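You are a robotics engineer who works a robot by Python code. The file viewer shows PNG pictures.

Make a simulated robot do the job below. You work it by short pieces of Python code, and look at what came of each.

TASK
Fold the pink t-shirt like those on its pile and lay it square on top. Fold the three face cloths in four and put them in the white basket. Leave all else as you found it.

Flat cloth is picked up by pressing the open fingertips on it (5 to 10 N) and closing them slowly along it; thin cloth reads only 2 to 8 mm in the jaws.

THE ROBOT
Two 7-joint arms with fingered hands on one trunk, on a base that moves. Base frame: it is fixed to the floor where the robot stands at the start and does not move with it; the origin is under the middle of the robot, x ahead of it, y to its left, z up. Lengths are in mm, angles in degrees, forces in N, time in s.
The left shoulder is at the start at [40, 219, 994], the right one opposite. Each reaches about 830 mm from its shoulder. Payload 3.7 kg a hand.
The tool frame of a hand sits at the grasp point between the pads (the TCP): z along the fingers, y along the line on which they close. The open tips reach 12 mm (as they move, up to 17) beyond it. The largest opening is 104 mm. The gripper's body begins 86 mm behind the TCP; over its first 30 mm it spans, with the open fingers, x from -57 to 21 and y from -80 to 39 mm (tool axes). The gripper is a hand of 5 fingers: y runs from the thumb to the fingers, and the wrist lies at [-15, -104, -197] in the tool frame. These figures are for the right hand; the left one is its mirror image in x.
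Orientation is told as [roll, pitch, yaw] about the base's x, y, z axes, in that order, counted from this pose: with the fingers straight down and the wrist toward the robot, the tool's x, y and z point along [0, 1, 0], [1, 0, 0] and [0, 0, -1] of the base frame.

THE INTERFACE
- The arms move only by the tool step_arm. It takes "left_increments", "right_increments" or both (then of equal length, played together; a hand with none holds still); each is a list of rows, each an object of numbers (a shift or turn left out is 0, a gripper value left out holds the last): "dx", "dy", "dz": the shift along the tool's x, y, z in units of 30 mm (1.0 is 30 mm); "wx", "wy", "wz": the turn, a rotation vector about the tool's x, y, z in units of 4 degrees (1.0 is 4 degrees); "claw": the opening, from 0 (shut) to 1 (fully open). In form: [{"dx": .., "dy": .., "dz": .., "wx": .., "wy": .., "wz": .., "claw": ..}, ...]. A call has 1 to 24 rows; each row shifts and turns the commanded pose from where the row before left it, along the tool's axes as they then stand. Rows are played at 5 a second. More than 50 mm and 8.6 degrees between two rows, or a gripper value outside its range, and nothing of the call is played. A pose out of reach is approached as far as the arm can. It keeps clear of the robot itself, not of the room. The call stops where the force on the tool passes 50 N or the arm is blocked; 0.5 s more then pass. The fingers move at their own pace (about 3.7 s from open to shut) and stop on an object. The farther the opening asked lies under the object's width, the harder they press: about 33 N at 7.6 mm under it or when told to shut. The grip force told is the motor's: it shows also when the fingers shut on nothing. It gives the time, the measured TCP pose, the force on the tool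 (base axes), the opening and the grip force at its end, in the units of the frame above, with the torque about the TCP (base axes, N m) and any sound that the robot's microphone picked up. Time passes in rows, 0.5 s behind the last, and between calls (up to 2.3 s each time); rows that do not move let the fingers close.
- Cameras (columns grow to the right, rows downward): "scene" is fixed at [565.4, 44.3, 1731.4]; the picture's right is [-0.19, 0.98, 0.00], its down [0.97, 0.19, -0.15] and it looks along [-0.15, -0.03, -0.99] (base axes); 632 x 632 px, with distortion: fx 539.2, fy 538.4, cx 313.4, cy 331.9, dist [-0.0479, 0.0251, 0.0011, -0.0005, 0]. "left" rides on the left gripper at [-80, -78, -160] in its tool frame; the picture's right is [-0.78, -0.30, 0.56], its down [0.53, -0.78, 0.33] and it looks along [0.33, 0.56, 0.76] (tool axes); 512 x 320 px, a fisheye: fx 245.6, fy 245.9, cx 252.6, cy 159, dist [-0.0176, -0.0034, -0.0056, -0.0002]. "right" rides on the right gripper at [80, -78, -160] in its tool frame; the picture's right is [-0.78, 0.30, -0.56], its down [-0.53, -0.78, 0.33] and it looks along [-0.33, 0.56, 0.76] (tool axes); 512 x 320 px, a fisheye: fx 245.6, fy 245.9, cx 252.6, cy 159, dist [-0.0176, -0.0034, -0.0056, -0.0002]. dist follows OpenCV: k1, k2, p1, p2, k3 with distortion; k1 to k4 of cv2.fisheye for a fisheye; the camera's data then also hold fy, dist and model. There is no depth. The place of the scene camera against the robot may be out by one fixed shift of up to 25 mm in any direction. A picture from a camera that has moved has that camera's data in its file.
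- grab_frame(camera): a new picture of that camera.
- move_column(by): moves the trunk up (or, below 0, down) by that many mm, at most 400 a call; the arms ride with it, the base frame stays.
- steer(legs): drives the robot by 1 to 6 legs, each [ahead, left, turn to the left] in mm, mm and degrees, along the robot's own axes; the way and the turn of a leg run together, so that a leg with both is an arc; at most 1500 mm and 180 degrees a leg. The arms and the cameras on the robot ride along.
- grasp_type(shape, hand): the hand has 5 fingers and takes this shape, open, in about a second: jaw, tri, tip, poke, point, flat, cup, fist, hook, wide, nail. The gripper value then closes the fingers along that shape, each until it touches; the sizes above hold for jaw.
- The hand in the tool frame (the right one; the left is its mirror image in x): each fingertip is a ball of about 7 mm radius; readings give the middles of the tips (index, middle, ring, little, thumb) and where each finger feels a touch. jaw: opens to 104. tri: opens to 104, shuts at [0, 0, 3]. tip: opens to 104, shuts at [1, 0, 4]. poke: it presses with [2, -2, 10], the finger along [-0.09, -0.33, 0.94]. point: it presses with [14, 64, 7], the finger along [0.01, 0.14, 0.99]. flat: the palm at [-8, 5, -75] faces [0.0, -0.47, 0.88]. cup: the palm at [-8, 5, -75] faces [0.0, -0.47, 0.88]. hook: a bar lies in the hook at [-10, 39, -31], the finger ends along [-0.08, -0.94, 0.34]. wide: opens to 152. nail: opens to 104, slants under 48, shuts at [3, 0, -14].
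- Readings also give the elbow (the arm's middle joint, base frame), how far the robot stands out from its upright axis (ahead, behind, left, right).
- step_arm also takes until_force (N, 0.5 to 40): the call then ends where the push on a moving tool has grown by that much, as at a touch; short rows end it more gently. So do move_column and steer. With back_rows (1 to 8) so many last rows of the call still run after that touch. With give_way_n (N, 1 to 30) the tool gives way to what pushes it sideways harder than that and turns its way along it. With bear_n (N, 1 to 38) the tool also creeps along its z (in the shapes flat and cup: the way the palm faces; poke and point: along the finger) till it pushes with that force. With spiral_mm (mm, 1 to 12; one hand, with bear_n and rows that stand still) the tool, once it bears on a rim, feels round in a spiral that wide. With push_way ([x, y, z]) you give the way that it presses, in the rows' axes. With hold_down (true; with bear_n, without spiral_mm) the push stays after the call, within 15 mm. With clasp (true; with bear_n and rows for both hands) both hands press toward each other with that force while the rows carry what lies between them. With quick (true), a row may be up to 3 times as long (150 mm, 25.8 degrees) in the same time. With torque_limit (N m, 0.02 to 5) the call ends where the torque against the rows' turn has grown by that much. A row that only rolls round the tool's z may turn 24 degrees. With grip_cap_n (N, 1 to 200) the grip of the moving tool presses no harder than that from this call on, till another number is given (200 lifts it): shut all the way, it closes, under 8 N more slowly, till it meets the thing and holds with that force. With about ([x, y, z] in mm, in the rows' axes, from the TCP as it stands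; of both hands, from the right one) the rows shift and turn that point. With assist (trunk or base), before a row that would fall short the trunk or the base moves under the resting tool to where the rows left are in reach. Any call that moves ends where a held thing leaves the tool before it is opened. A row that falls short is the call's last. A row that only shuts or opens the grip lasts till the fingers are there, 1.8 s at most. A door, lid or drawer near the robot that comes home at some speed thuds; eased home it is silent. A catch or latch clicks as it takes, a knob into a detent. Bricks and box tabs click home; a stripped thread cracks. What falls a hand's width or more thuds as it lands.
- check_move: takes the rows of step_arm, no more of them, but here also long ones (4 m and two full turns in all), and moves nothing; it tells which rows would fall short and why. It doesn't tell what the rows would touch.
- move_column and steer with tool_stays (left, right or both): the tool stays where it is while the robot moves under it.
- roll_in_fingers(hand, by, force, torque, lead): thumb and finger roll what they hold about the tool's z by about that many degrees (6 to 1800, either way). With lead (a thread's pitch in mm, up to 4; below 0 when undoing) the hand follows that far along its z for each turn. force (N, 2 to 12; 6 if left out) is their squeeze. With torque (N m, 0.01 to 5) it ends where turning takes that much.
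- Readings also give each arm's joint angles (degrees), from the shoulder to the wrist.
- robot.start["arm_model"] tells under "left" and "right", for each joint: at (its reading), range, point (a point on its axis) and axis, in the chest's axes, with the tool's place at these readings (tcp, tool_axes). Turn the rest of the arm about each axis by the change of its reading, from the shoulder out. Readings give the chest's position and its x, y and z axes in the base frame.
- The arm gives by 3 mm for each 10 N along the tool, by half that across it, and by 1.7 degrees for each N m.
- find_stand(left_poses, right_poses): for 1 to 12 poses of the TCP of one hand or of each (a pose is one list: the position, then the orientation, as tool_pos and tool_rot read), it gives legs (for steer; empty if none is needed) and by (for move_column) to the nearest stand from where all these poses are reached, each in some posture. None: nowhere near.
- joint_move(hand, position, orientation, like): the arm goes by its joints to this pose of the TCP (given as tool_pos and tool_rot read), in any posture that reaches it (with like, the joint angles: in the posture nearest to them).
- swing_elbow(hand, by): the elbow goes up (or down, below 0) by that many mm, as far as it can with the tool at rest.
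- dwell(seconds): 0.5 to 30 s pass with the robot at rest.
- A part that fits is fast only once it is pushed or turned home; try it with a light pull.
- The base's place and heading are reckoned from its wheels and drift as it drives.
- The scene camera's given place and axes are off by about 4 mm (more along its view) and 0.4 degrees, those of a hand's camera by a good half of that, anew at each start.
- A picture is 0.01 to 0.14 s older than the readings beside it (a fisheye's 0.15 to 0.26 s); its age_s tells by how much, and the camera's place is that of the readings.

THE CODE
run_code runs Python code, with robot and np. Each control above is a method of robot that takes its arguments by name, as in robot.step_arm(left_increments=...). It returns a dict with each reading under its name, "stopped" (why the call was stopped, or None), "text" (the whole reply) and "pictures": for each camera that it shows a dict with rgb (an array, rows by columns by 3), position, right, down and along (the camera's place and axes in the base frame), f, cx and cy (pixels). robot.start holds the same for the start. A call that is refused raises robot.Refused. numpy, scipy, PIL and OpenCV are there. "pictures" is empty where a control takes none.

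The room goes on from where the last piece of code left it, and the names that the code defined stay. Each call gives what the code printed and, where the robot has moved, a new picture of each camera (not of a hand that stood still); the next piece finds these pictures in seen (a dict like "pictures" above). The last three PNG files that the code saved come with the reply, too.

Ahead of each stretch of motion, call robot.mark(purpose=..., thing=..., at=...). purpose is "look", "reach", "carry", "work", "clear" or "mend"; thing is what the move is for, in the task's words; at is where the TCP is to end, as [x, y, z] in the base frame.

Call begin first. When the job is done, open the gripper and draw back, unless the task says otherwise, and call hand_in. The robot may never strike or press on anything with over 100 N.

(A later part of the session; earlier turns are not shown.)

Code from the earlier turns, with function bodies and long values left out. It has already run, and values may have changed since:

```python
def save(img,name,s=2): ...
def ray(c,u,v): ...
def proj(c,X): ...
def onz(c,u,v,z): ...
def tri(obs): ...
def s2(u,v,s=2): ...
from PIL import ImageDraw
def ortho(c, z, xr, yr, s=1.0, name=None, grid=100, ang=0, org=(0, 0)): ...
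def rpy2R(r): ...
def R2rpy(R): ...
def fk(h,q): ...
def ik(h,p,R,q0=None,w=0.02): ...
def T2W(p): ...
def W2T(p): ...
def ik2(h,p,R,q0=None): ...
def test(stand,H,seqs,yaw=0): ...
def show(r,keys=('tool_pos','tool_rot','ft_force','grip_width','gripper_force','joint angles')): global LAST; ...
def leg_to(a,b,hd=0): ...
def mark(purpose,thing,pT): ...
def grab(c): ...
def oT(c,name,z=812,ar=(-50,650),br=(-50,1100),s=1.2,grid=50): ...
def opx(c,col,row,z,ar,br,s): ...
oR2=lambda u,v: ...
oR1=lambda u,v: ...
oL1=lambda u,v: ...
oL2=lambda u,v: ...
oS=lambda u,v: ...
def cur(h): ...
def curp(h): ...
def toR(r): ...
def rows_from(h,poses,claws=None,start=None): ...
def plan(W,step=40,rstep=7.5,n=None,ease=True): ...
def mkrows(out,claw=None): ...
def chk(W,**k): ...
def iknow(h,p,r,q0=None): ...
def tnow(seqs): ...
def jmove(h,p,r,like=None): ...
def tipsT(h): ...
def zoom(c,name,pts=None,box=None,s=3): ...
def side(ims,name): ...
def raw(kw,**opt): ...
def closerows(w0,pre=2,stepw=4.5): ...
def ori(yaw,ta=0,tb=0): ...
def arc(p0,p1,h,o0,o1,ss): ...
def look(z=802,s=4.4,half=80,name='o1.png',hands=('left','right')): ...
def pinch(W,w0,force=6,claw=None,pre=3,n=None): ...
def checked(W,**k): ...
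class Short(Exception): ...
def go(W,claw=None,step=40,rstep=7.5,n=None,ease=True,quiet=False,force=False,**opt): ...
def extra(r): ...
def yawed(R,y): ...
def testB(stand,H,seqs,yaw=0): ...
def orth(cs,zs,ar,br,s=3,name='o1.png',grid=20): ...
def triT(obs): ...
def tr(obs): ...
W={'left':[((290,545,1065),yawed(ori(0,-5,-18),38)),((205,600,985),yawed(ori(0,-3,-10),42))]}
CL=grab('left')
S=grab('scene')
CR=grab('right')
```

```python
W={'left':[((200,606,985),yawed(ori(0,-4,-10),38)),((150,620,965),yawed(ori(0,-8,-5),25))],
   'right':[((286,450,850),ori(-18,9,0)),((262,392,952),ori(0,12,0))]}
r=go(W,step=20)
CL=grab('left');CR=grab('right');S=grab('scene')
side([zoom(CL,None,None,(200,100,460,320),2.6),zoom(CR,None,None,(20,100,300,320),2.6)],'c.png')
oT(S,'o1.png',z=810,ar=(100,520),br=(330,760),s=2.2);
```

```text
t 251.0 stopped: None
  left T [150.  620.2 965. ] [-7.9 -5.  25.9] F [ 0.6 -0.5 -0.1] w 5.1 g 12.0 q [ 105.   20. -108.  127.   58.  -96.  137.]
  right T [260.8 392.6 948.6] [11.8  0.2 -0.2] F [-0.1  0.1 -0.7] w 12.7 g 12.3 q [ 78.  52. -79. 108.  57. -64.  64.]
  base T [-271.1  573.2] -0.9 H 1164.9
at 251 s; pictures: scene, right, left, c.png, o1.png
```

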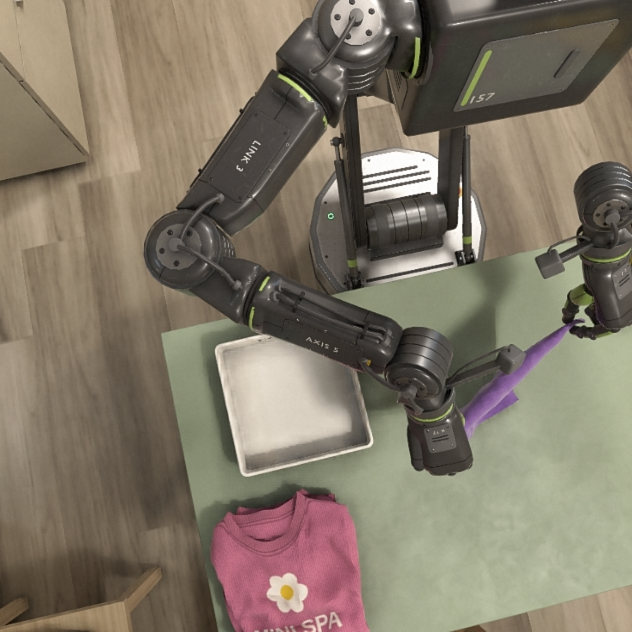

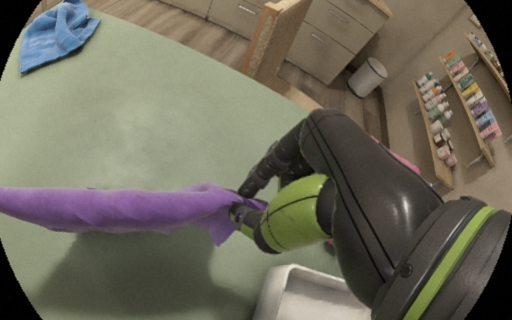

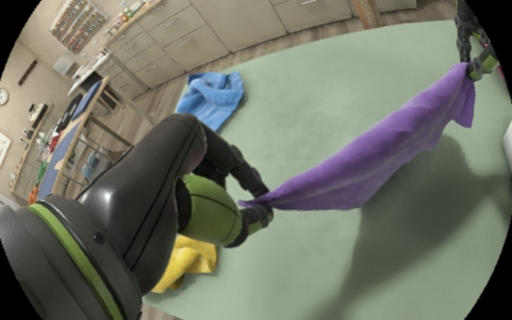

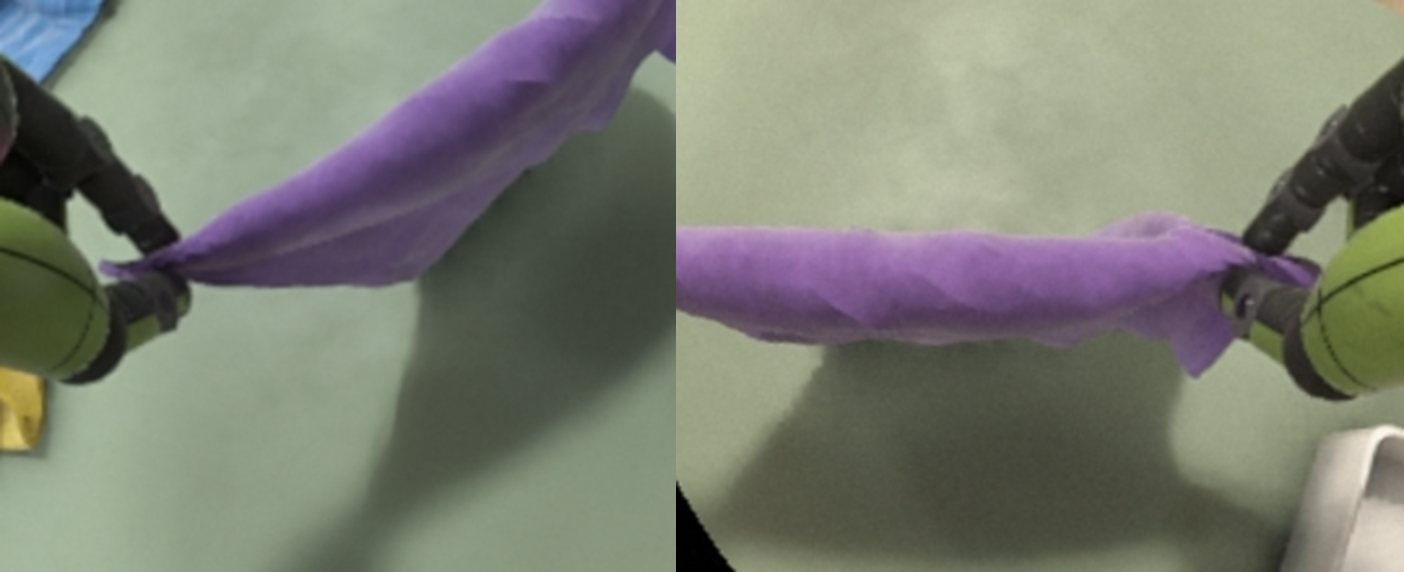

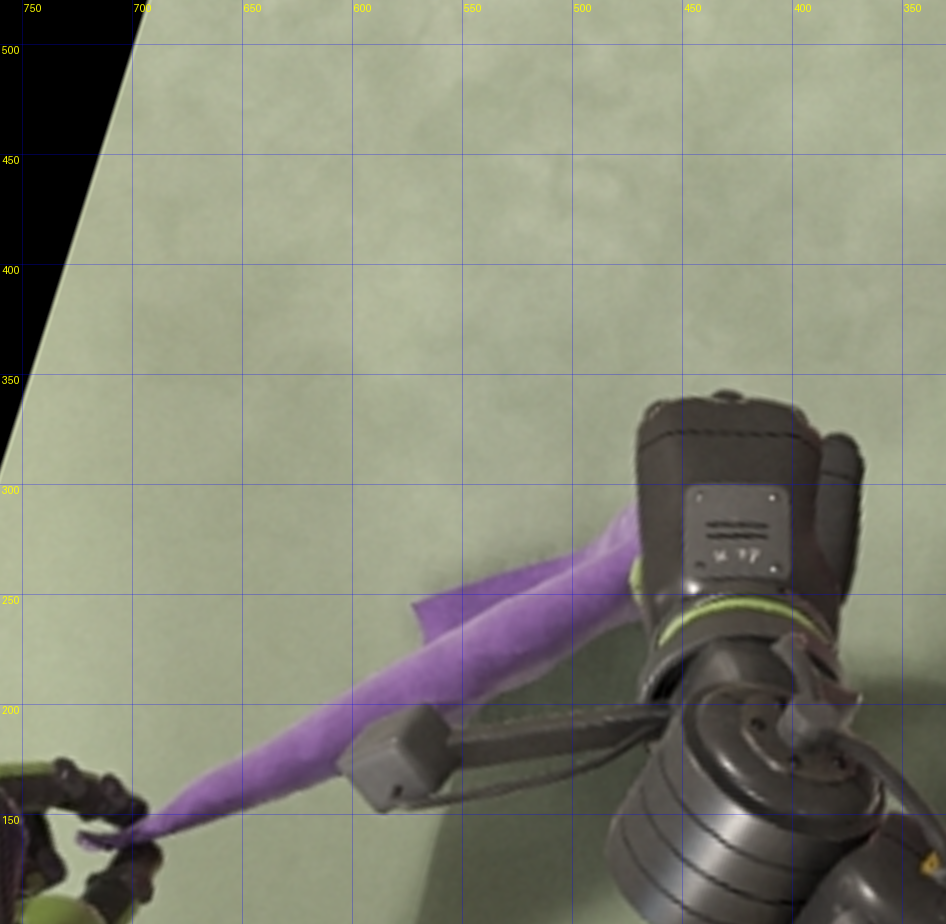

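```python
side([zoom(CL,None,None,(330,50,500,230),5),zoom(CR,None,None,(40,170,260,270),3.2)],'c.png')
print(tr([(CL,(432,149)),(CR,(168,232))]), tr([(CL,(470,127)),(CR,(220,245))]))
```

```text
(array([235.1, 446. , 858.1]), [7.7, 7.7]) (array([239.7, 395.7, 889.1]), [8.4, 8.4])
at 251 s; pictures: c.png
```

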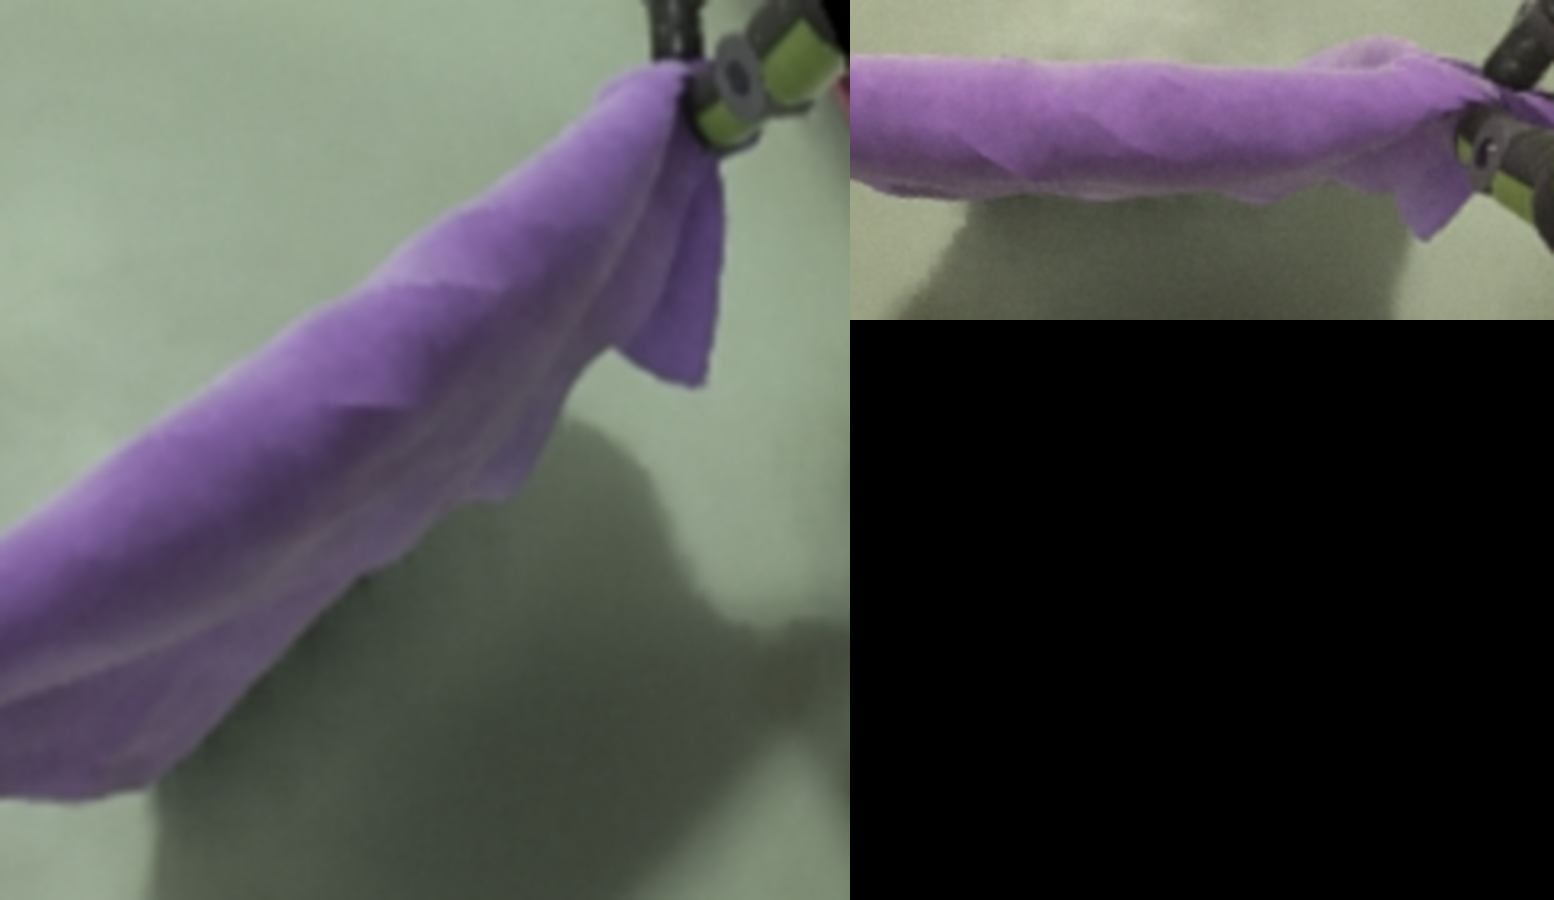

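```python
W={'left':[((140,670,935),yawed(ori(0,-9,-3),14)),((125,715,895),yawed(ori(0,-10,0),5))],
   'right':[((180,432,905),ori(0,10,0)),((115,478,845),ori(5,10,0))]}
r=go(W,step=20)
CL=grab('left');CR=grab('right');S=grab('scene')
side([zoom(CL,None,None,(220,60,512,320),2.6),zoom(CR,None,None,(20,40,300,300),2.6)],'c.png')
orth([CL,CR],[805],(50,420),(420,760),s=2.0)
```

```text
t 254.6 stopped: None
  left T [125.1 715.  894.2] [-10.1  -0.3   5. ] F [ 0.4 -0.1 -0.2] w 5.1 g 12.3 q [ 102.   51. -124.  138.   35.  -67.  113.]
  right T [115.3 478.4 845.1] [ 9.8 -0.6  4.9] F [ 0.  -0.2 -0.1] w 12.7 g 11.5 q [ 62.  47. -90. 132.  25. -74.  89.]
  base T [-271.1  573.1] -0.9 H 1165.3
at 255 s; pictures: scene, right, left, c.png, o1.png
```

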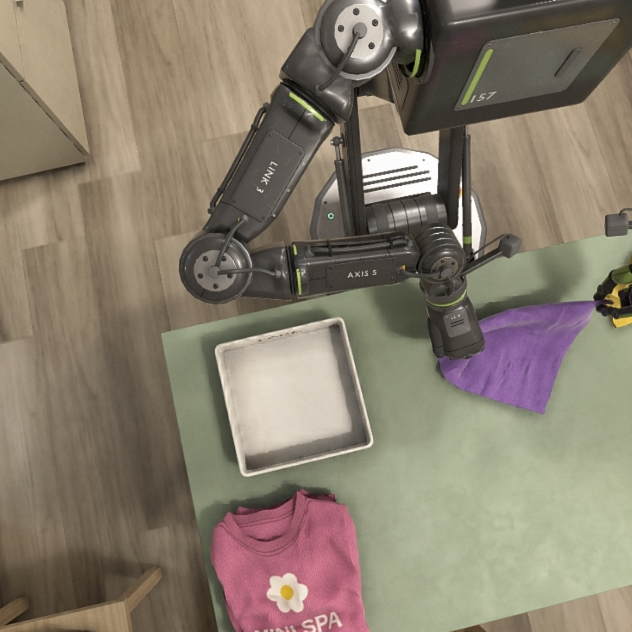

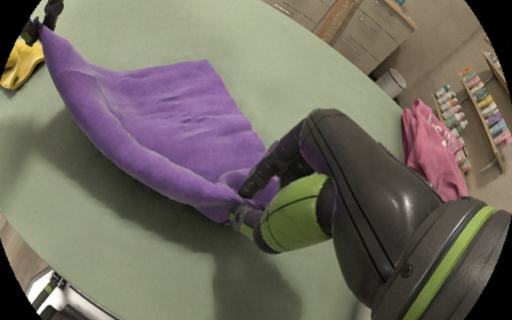

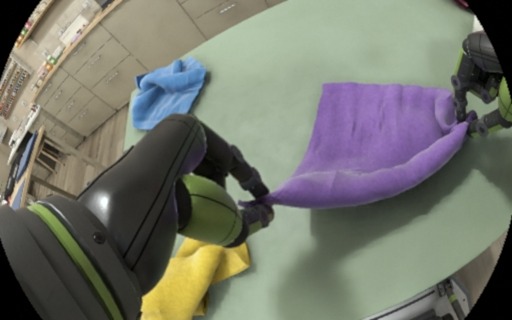

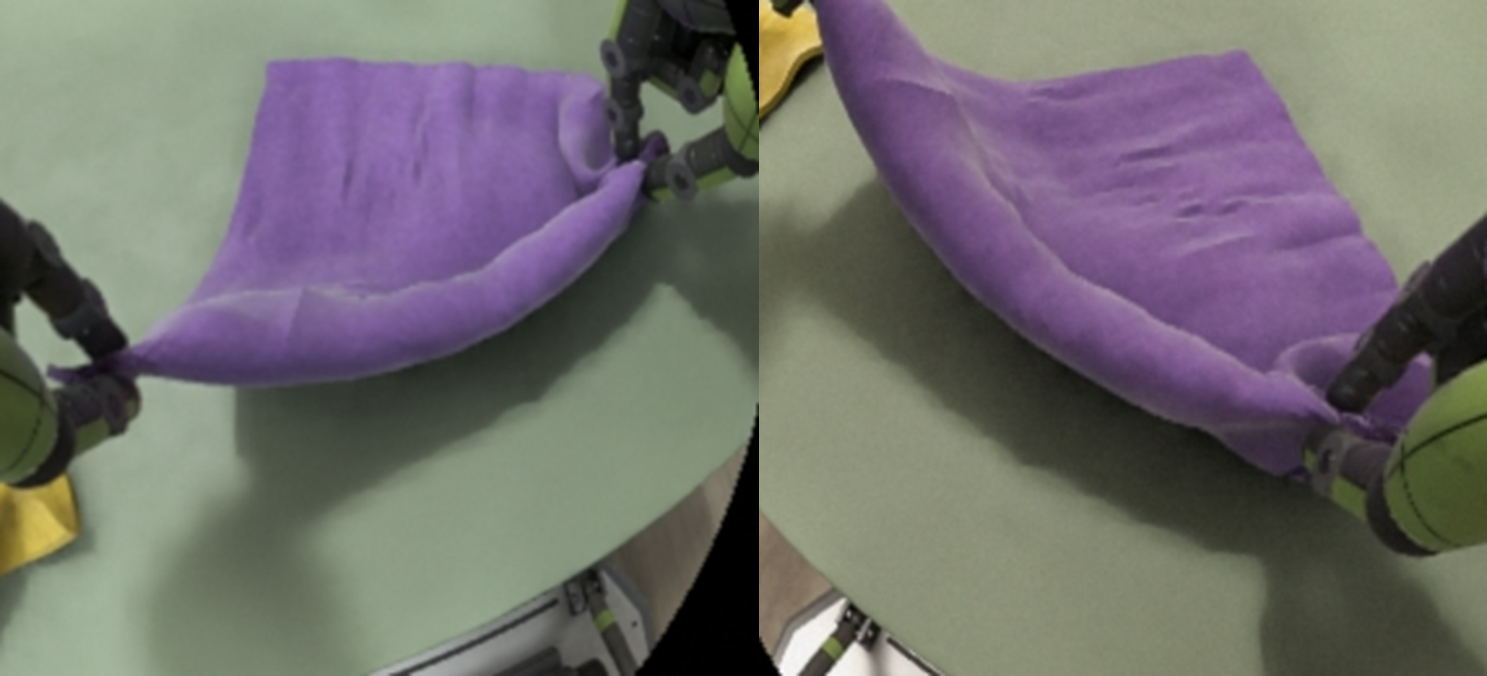

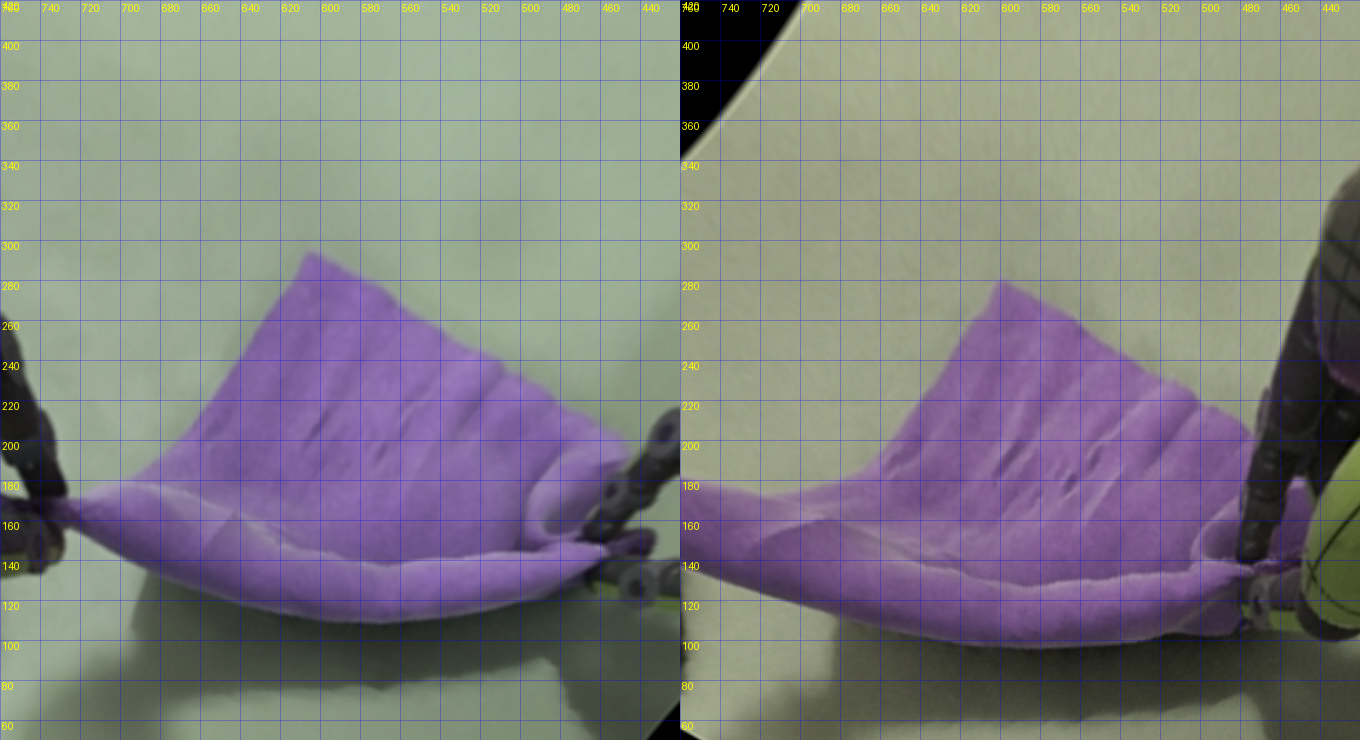

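```python
mark('mend','purple face cloth',(251,580,810))
r=raw({'right_increments':[{'claw':40/104},{},{}]})
r=go({'right':[((118,474,890),yawed(ori(0,9,0),10)),((200,530,885),yawed(ori(0,8,0),40)),((250,577,840),yawed(ori(0,6,0),60))]},step=30,claw=41)
look(z=804,s=5,half=90,hands=('right',))
zoom(CR,'c.png',None,(20,20,340,320),2.8);
```

```text
t 256.8 stopped: None
  left T [125.1 715.  894.2] [-10.1  -0.3   5. ] F [ 0.1  0.1 -0.4] w 5.1 g 12.0 q [ 102.   51. -124.  138.   35.  -67.  113.]
  right T [114.9 478.  845.5] [ 9.8 -0.6  4.9] F [ 0.  -0.2 -0.1] w 42.4 g 0.1 q [ 62.  47. -90. 132.  25. -74.  89.]
  base T [-271.1  573.1] -0.9 H 1165.3
t 259.4 stopped: None
  left T [124.8 714.9 894.2] [-10.2  -0.3   5. ] F [-0.  -0.3 -0.4] w 5.1 g 11.8 q [ 102.   51. -124.  138.   35.  -68.  113.]
  right T [250.7 577.5 839.8] [ 6.  -0.1 59.8] F [0.1 0.1 0.1] w 42.4 g 0.0 q [ 75.  24. -90.  81.  87. -44.  -6.]
  base T [-271.1  573.1] -0.9 H 1164.0
at 259 s; pictures: scene, right, o1.png, c.png
```

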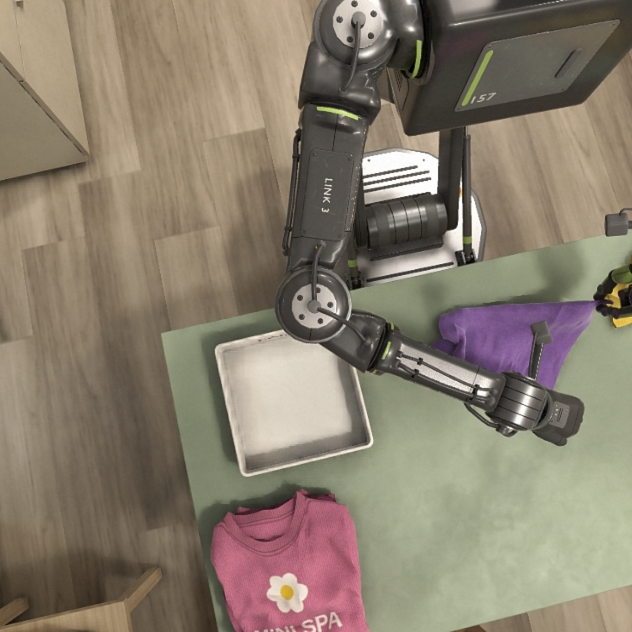

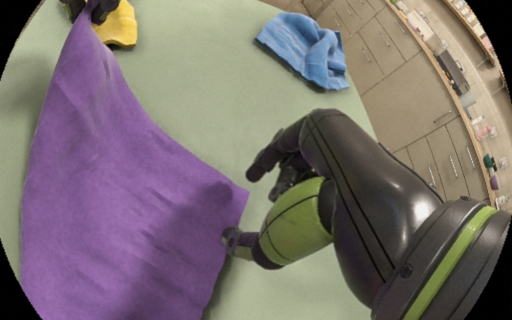

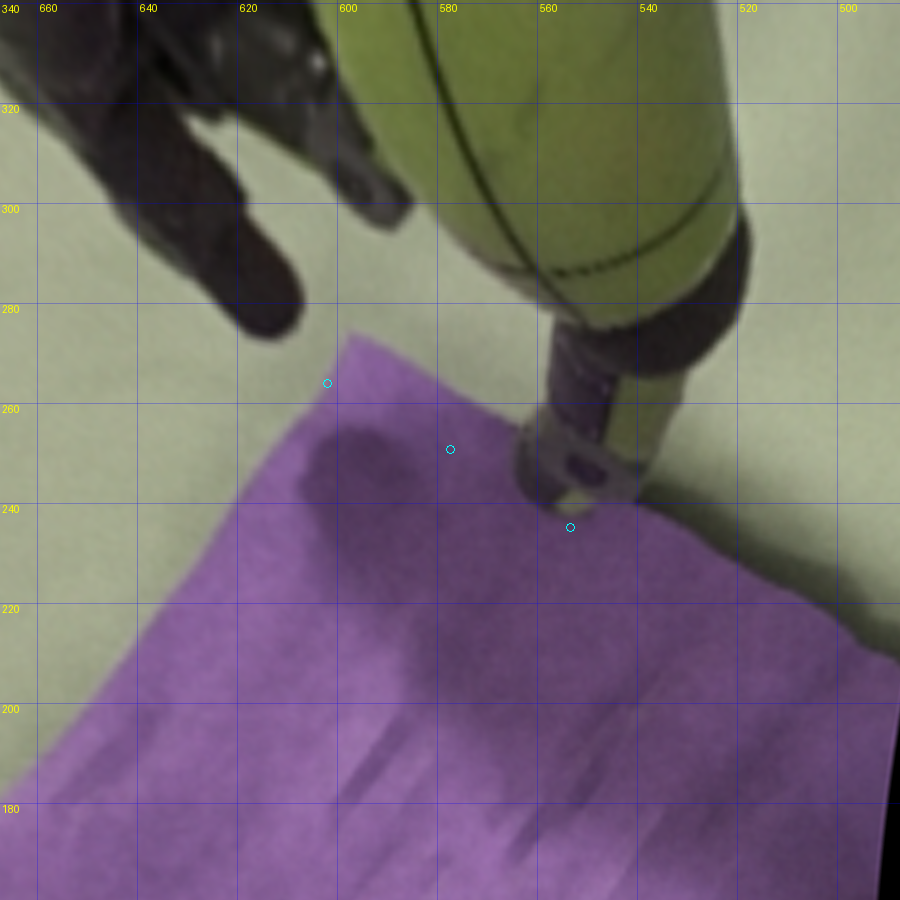

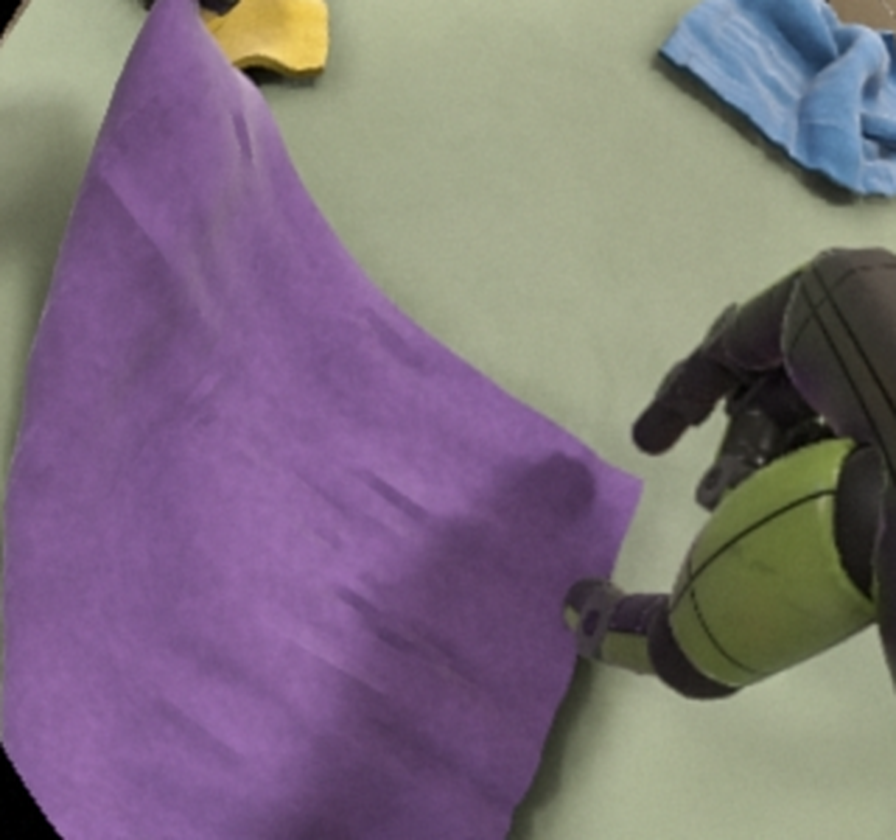

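```python
r=go({'right':[((247,576,814),yawed(ori(0,6,0),60))]},step=12,quiet=True)
r=raw({'right_increments':closerows(42,pre=3,stepw=4.5)},bear_n=7)
CR=grab('right'); zoom(CR,'c.png',None,(60,20,340,300),3);
```

```text
t 264.7 stopped: None
  left T [124.7 715.  894.2] [-10.1  -0.3   5. ] F [ 0.1 -0.1 -0.2] w 5.1 g 11.6 q [ 102.   51. -124.  138.   35.  -67.  113.]
  right T [246.5 577.2 807.1] [ 6.  -0.2 60.2] F [-1.5 -1.9  8.8] w 12.1 g 11.8 q [ 71.  23. -91.  78.  86. -42.  -8.]
  base T [-271.1  573.1] -0.9 H 1164.1
at 265 s; pictures: scene, right, c.png
```

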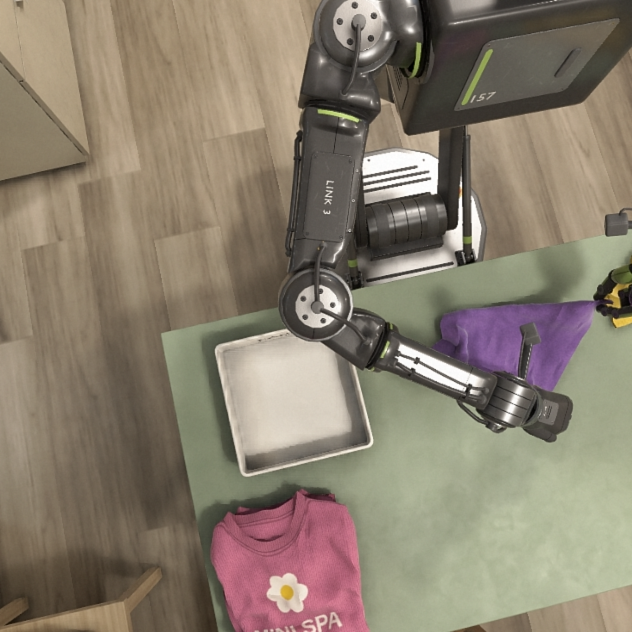

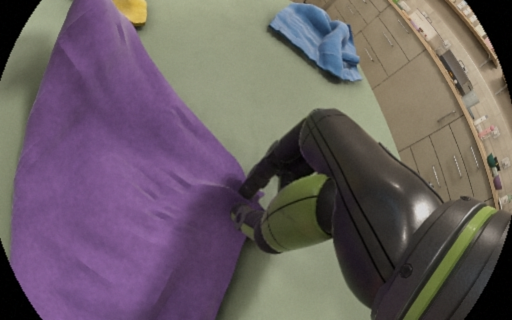

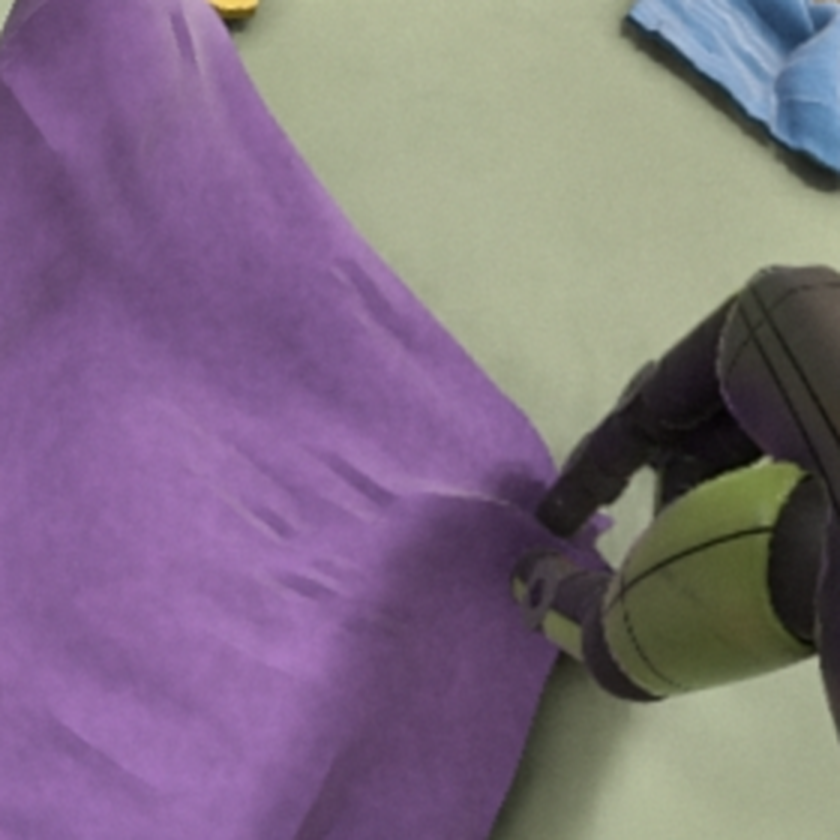

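```python
mark('work','purple face cloth',(400,650,1075))
W={'left':[((130,713,910),ori(5,-10,0)),((215,700,985),ori(3,-10,-8)),((330,668,1060),ori(0,-10,-18)),((400,650,1075),ori(0,-10,-22))],
   'right':[((246,570,850),yawed(ori(0,6,0),56)),((270,497,960),yawed(ori(0,8,-8),25)),((335,452,1055),yawed(ori(0,10,-18),6)),((392,430,1072),ori(0,10,-22))]}
r=go(W,step=22)
CL=grab('left');CR=grab('right');S=grab('scene')
side([zoom(CL,None,None,(220,60,512,320),2.6),zoom(CR,None,None,(0,60,300,320),2.6)],'c.png')
```

```text
t 269.8 stopped: None
  left T [ 400.9  649.8 1073.7] [-10.9 -21.5   4.2] F [ 0.2 -0.4 -0.3] w 5.5 g 11.7 q [ 111.   27. -112.   88.   50.  -50.   90.]
  right T [ 391.3  430.3 1068.4] [ 10.6 -22.1  -4. ] F [-0.9 -0.  -0.3] w 11.1 g 11.6 q [ 88.  38. -80.  92.  42. -60.  68.]
  base T [-271.1  573.1] -0.9 H 1164.0
at 270 s; pictures: scene, right, left, c.png
```

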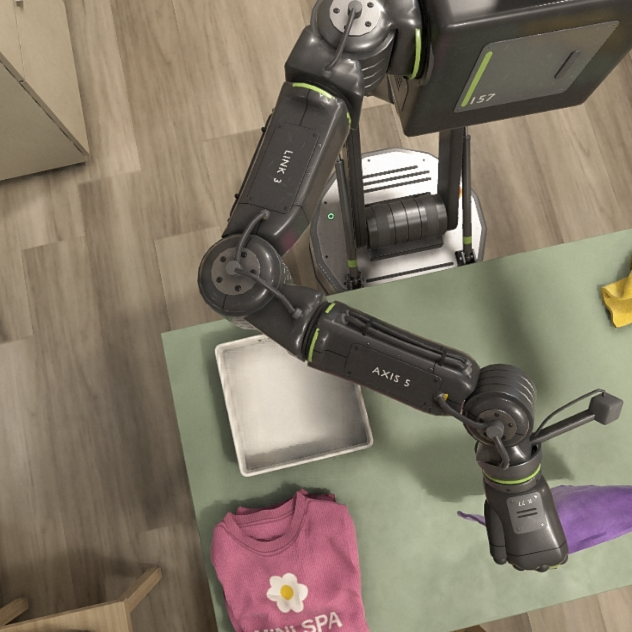

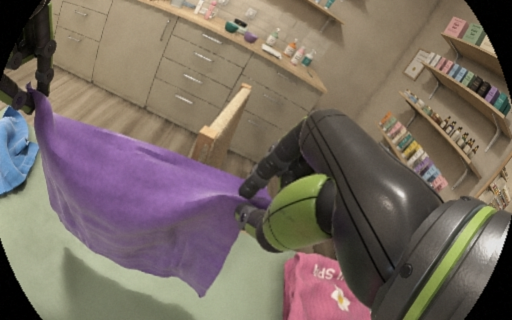

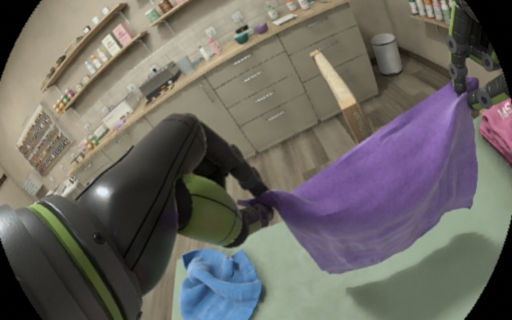

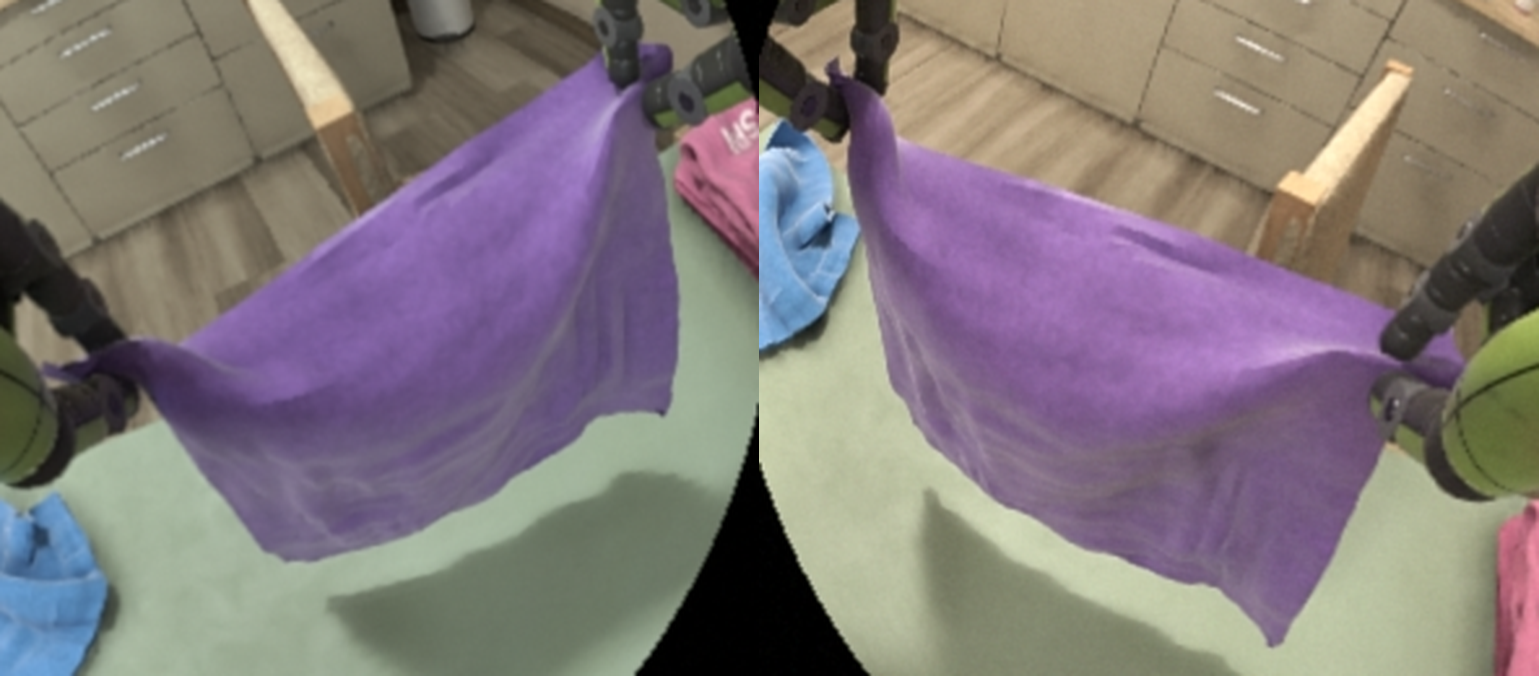

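```python
CL=grab('left');CR=grab('right');S=grab('scene')
def gz(c,box,s,step=20):
    im=zoom(c,None,None,box,s); d=ImageDraw.Draw(im)
    for u in range((box[0]//step+1)*step,box[2],step):
        x=(u-box[0]+.5)*s; d.line([x,0,x,8],fill=(255,255,0)); d.text((x+2,8),str(u),fill=(255,255,0))
        for v in range((box[1]//step+1)*step,box[3],step):
            y=(v-box[1]+.5)*s; d.point([(x,y),(x+1,y),(x,y+1),(x+1,y+1)],fill=(0,0,255))
    for v in range((box[1]//step+1)*step,box[3],step):
        y=(v-box[1]+.5)*s; d.line([0,y,8,y],fill=(255,255,0)); d.text((10,y-4),str(v),fill=(255,255,0))
    return im
side([gz(CL,(220,60,512,320),2.6),gz(CR,(0,60,300,320),2.6)],'c.png')
```

```text
at 273 s; pictures: c.png
```

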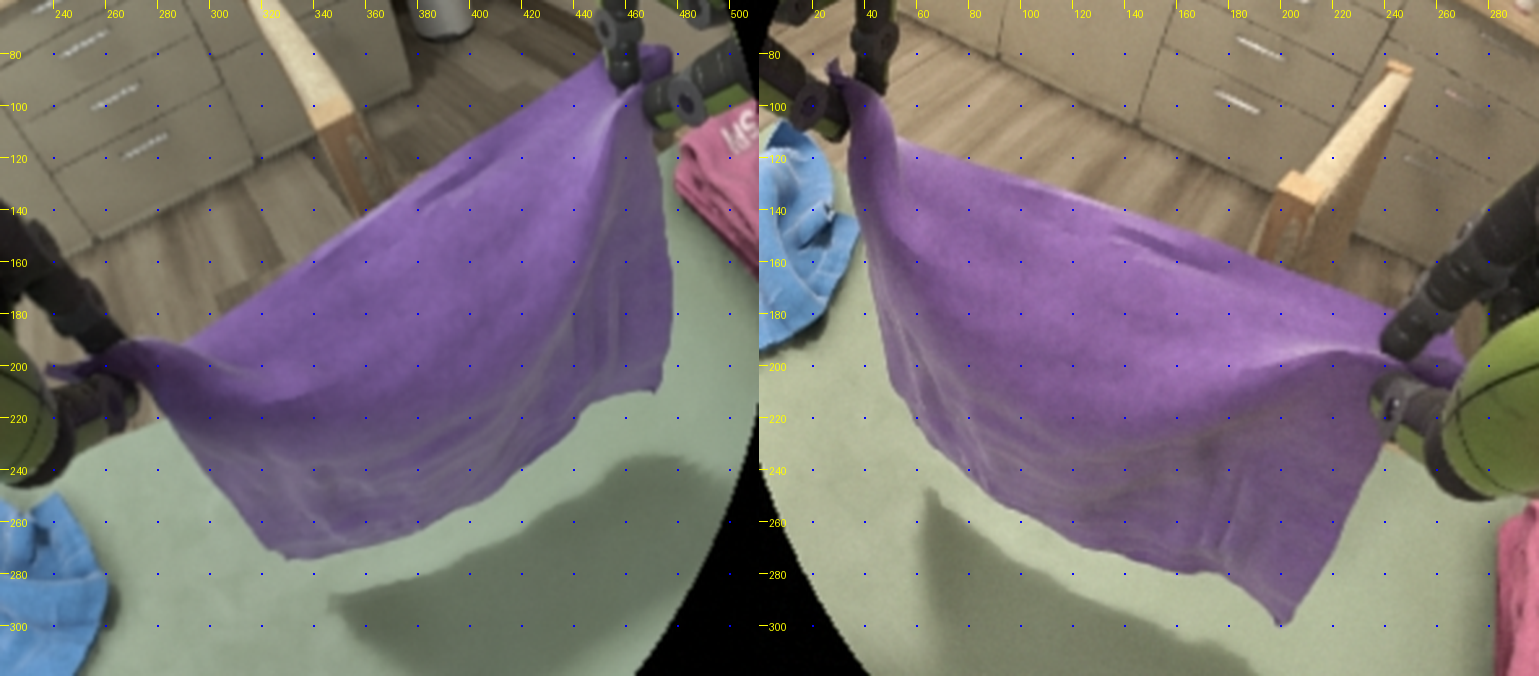

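```python
print(tr([(CL,(472,210)),(CR,(201,301))]), tr([(CL,(329,275)),(CR,(51,208))]), tr([(CL,(320,269)),(CR,(51,208))]))
print(tr([(CL,(463,95)),(CR,(243,203))]), tr([(CL,(267,201)),(CR,(35,96))]))
```

```text
(array([394.2, 388. , 843.9]), [11.0, 11.0]) (array([397.4, 636.8, 894.5]), [2.9, 2.9]) (array([413.9, 649.2, 873.1]), [9.2, 9.2])
(array([ 419.4,  424.6, 1051.9]), [8.9, 8.9]) (array([ 396.4,  640.9, 1070.7]), [4.8, 4.8])
at 273 s; pictures: none, as the robot has not moved
```

```python
mark('work','purple face cloth',(240,650,918))
W={'left':[((392,650,1035),ori(0,-10,-18)),((310,650,972),ori(0,-10,-8)),((240,650,918),ori(0,-10,0))],
   'right':[((384,430,1033),ori(0,10,-18)),((302,430,970),ori(0,10,-8)),((232,430,916),ori(0,10,0))]}
r=go(W,step=18)
CL=grab('left');CR=grab('right');S=grab('scene')
side([gz(CL,(220,20,512,320),2.5),gz(CR,(0,20,300,320),2.5)],'c.png')
orth([CL,CR,S],[803],(150,450),(360,720),s=1.5)
```

```text
t 276.3 stopped: None
  left T [239.5 650.7 918.1] [-9.7  0.3 -0.2] F [ 0.5 -0.3 -0.1] w 5.3 g 12.1 q [ 104.   35. -118.  112.   53.  -55.   98.]
  right T [230.2 429.4 917.2] [10.2  0.5  0.1] F [ 0.5 -0.1 -0.1] w 10.8 g 12.1 q [ 76.  49. -84. 115.  49. -67.  74.]
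  base T [-271.1  573.2] -0.9 H 1165.2
at 276 s; pictures: scene, right, left, c.png, o1.png
```

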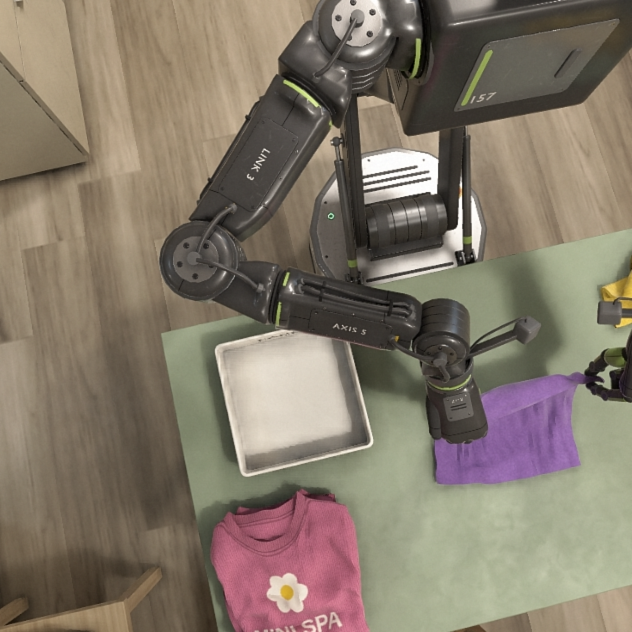

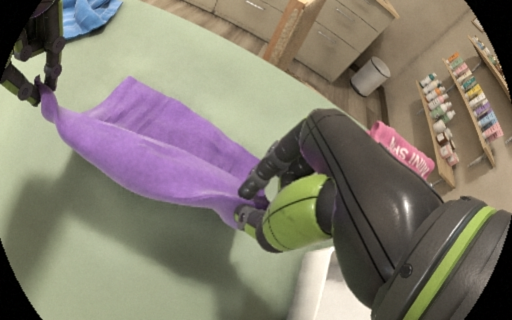

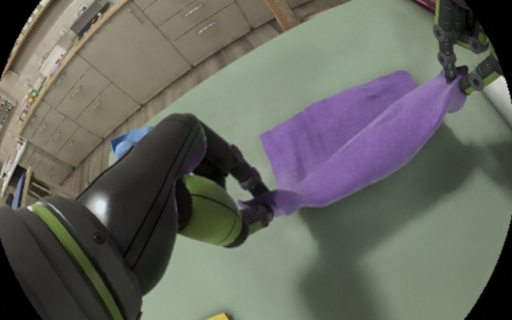

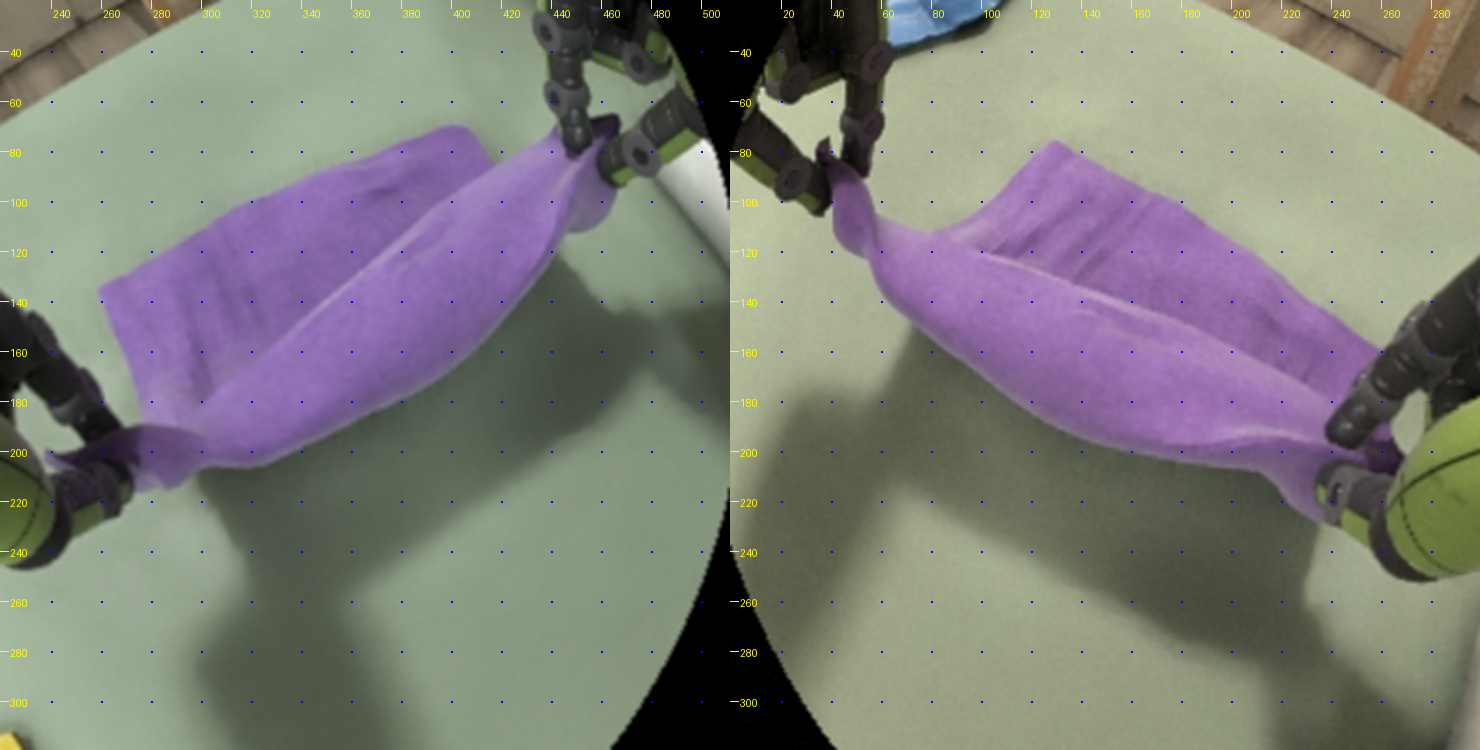

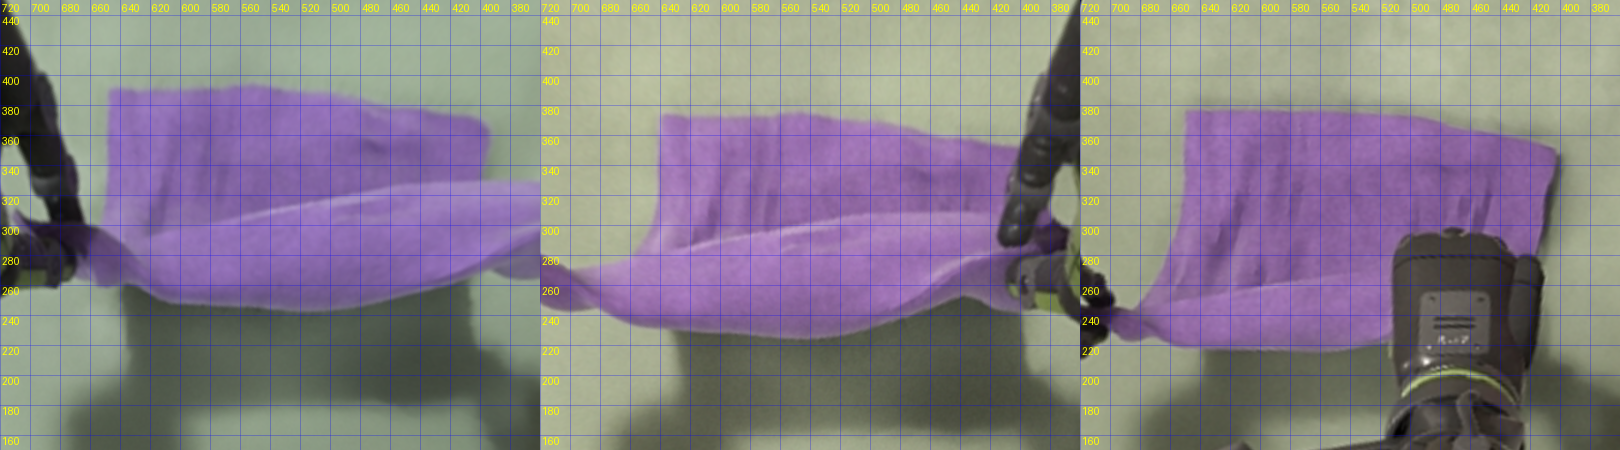

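```python
W={'left':[((246,649,900),ori(-2,-10,0)),((295,644,876),ori(-4,-10,0)),((340,638,845),ori(-6,-10,0))],
   'right':[((212,426,888),ori(-2,10,0)),((248,420,866),ori(-4,10,0)),((280,414,842),ori(-6,10,0))]}
r=go(W,step=15)
CL=grab('left');CR=grab('right');S=grab('scene')
side([gz(CL,(200,20,512,320),2.4),gz(CR,(0,20,320,320),2.4)],'c.png')
orth([CL,CR,S],[804],(150,450),(360,720),s=1.5)
```

```text
t 279.0 stopped: None
  left T [340.7 637.8 845.5] [-10.2  -1.   -5.9] F [-0.1 -0.5 -0.3] w 5.3 g 12.1 q [  92.   24. -119.   81.   57.  -36.   80.]
  right T [281.2 414.1 842.5] [ 9.8  0.9 -5.6] F [ 0.3  0.2 -0.3] w 10.8 g 11.6 q [ 70.  43. -87.  99.  42. -59.  76.]
  base T [-271.1  573.1] -0.9 H 1167.4
at 279 s; pictures: scene, right, left, c.png, o1.png
```

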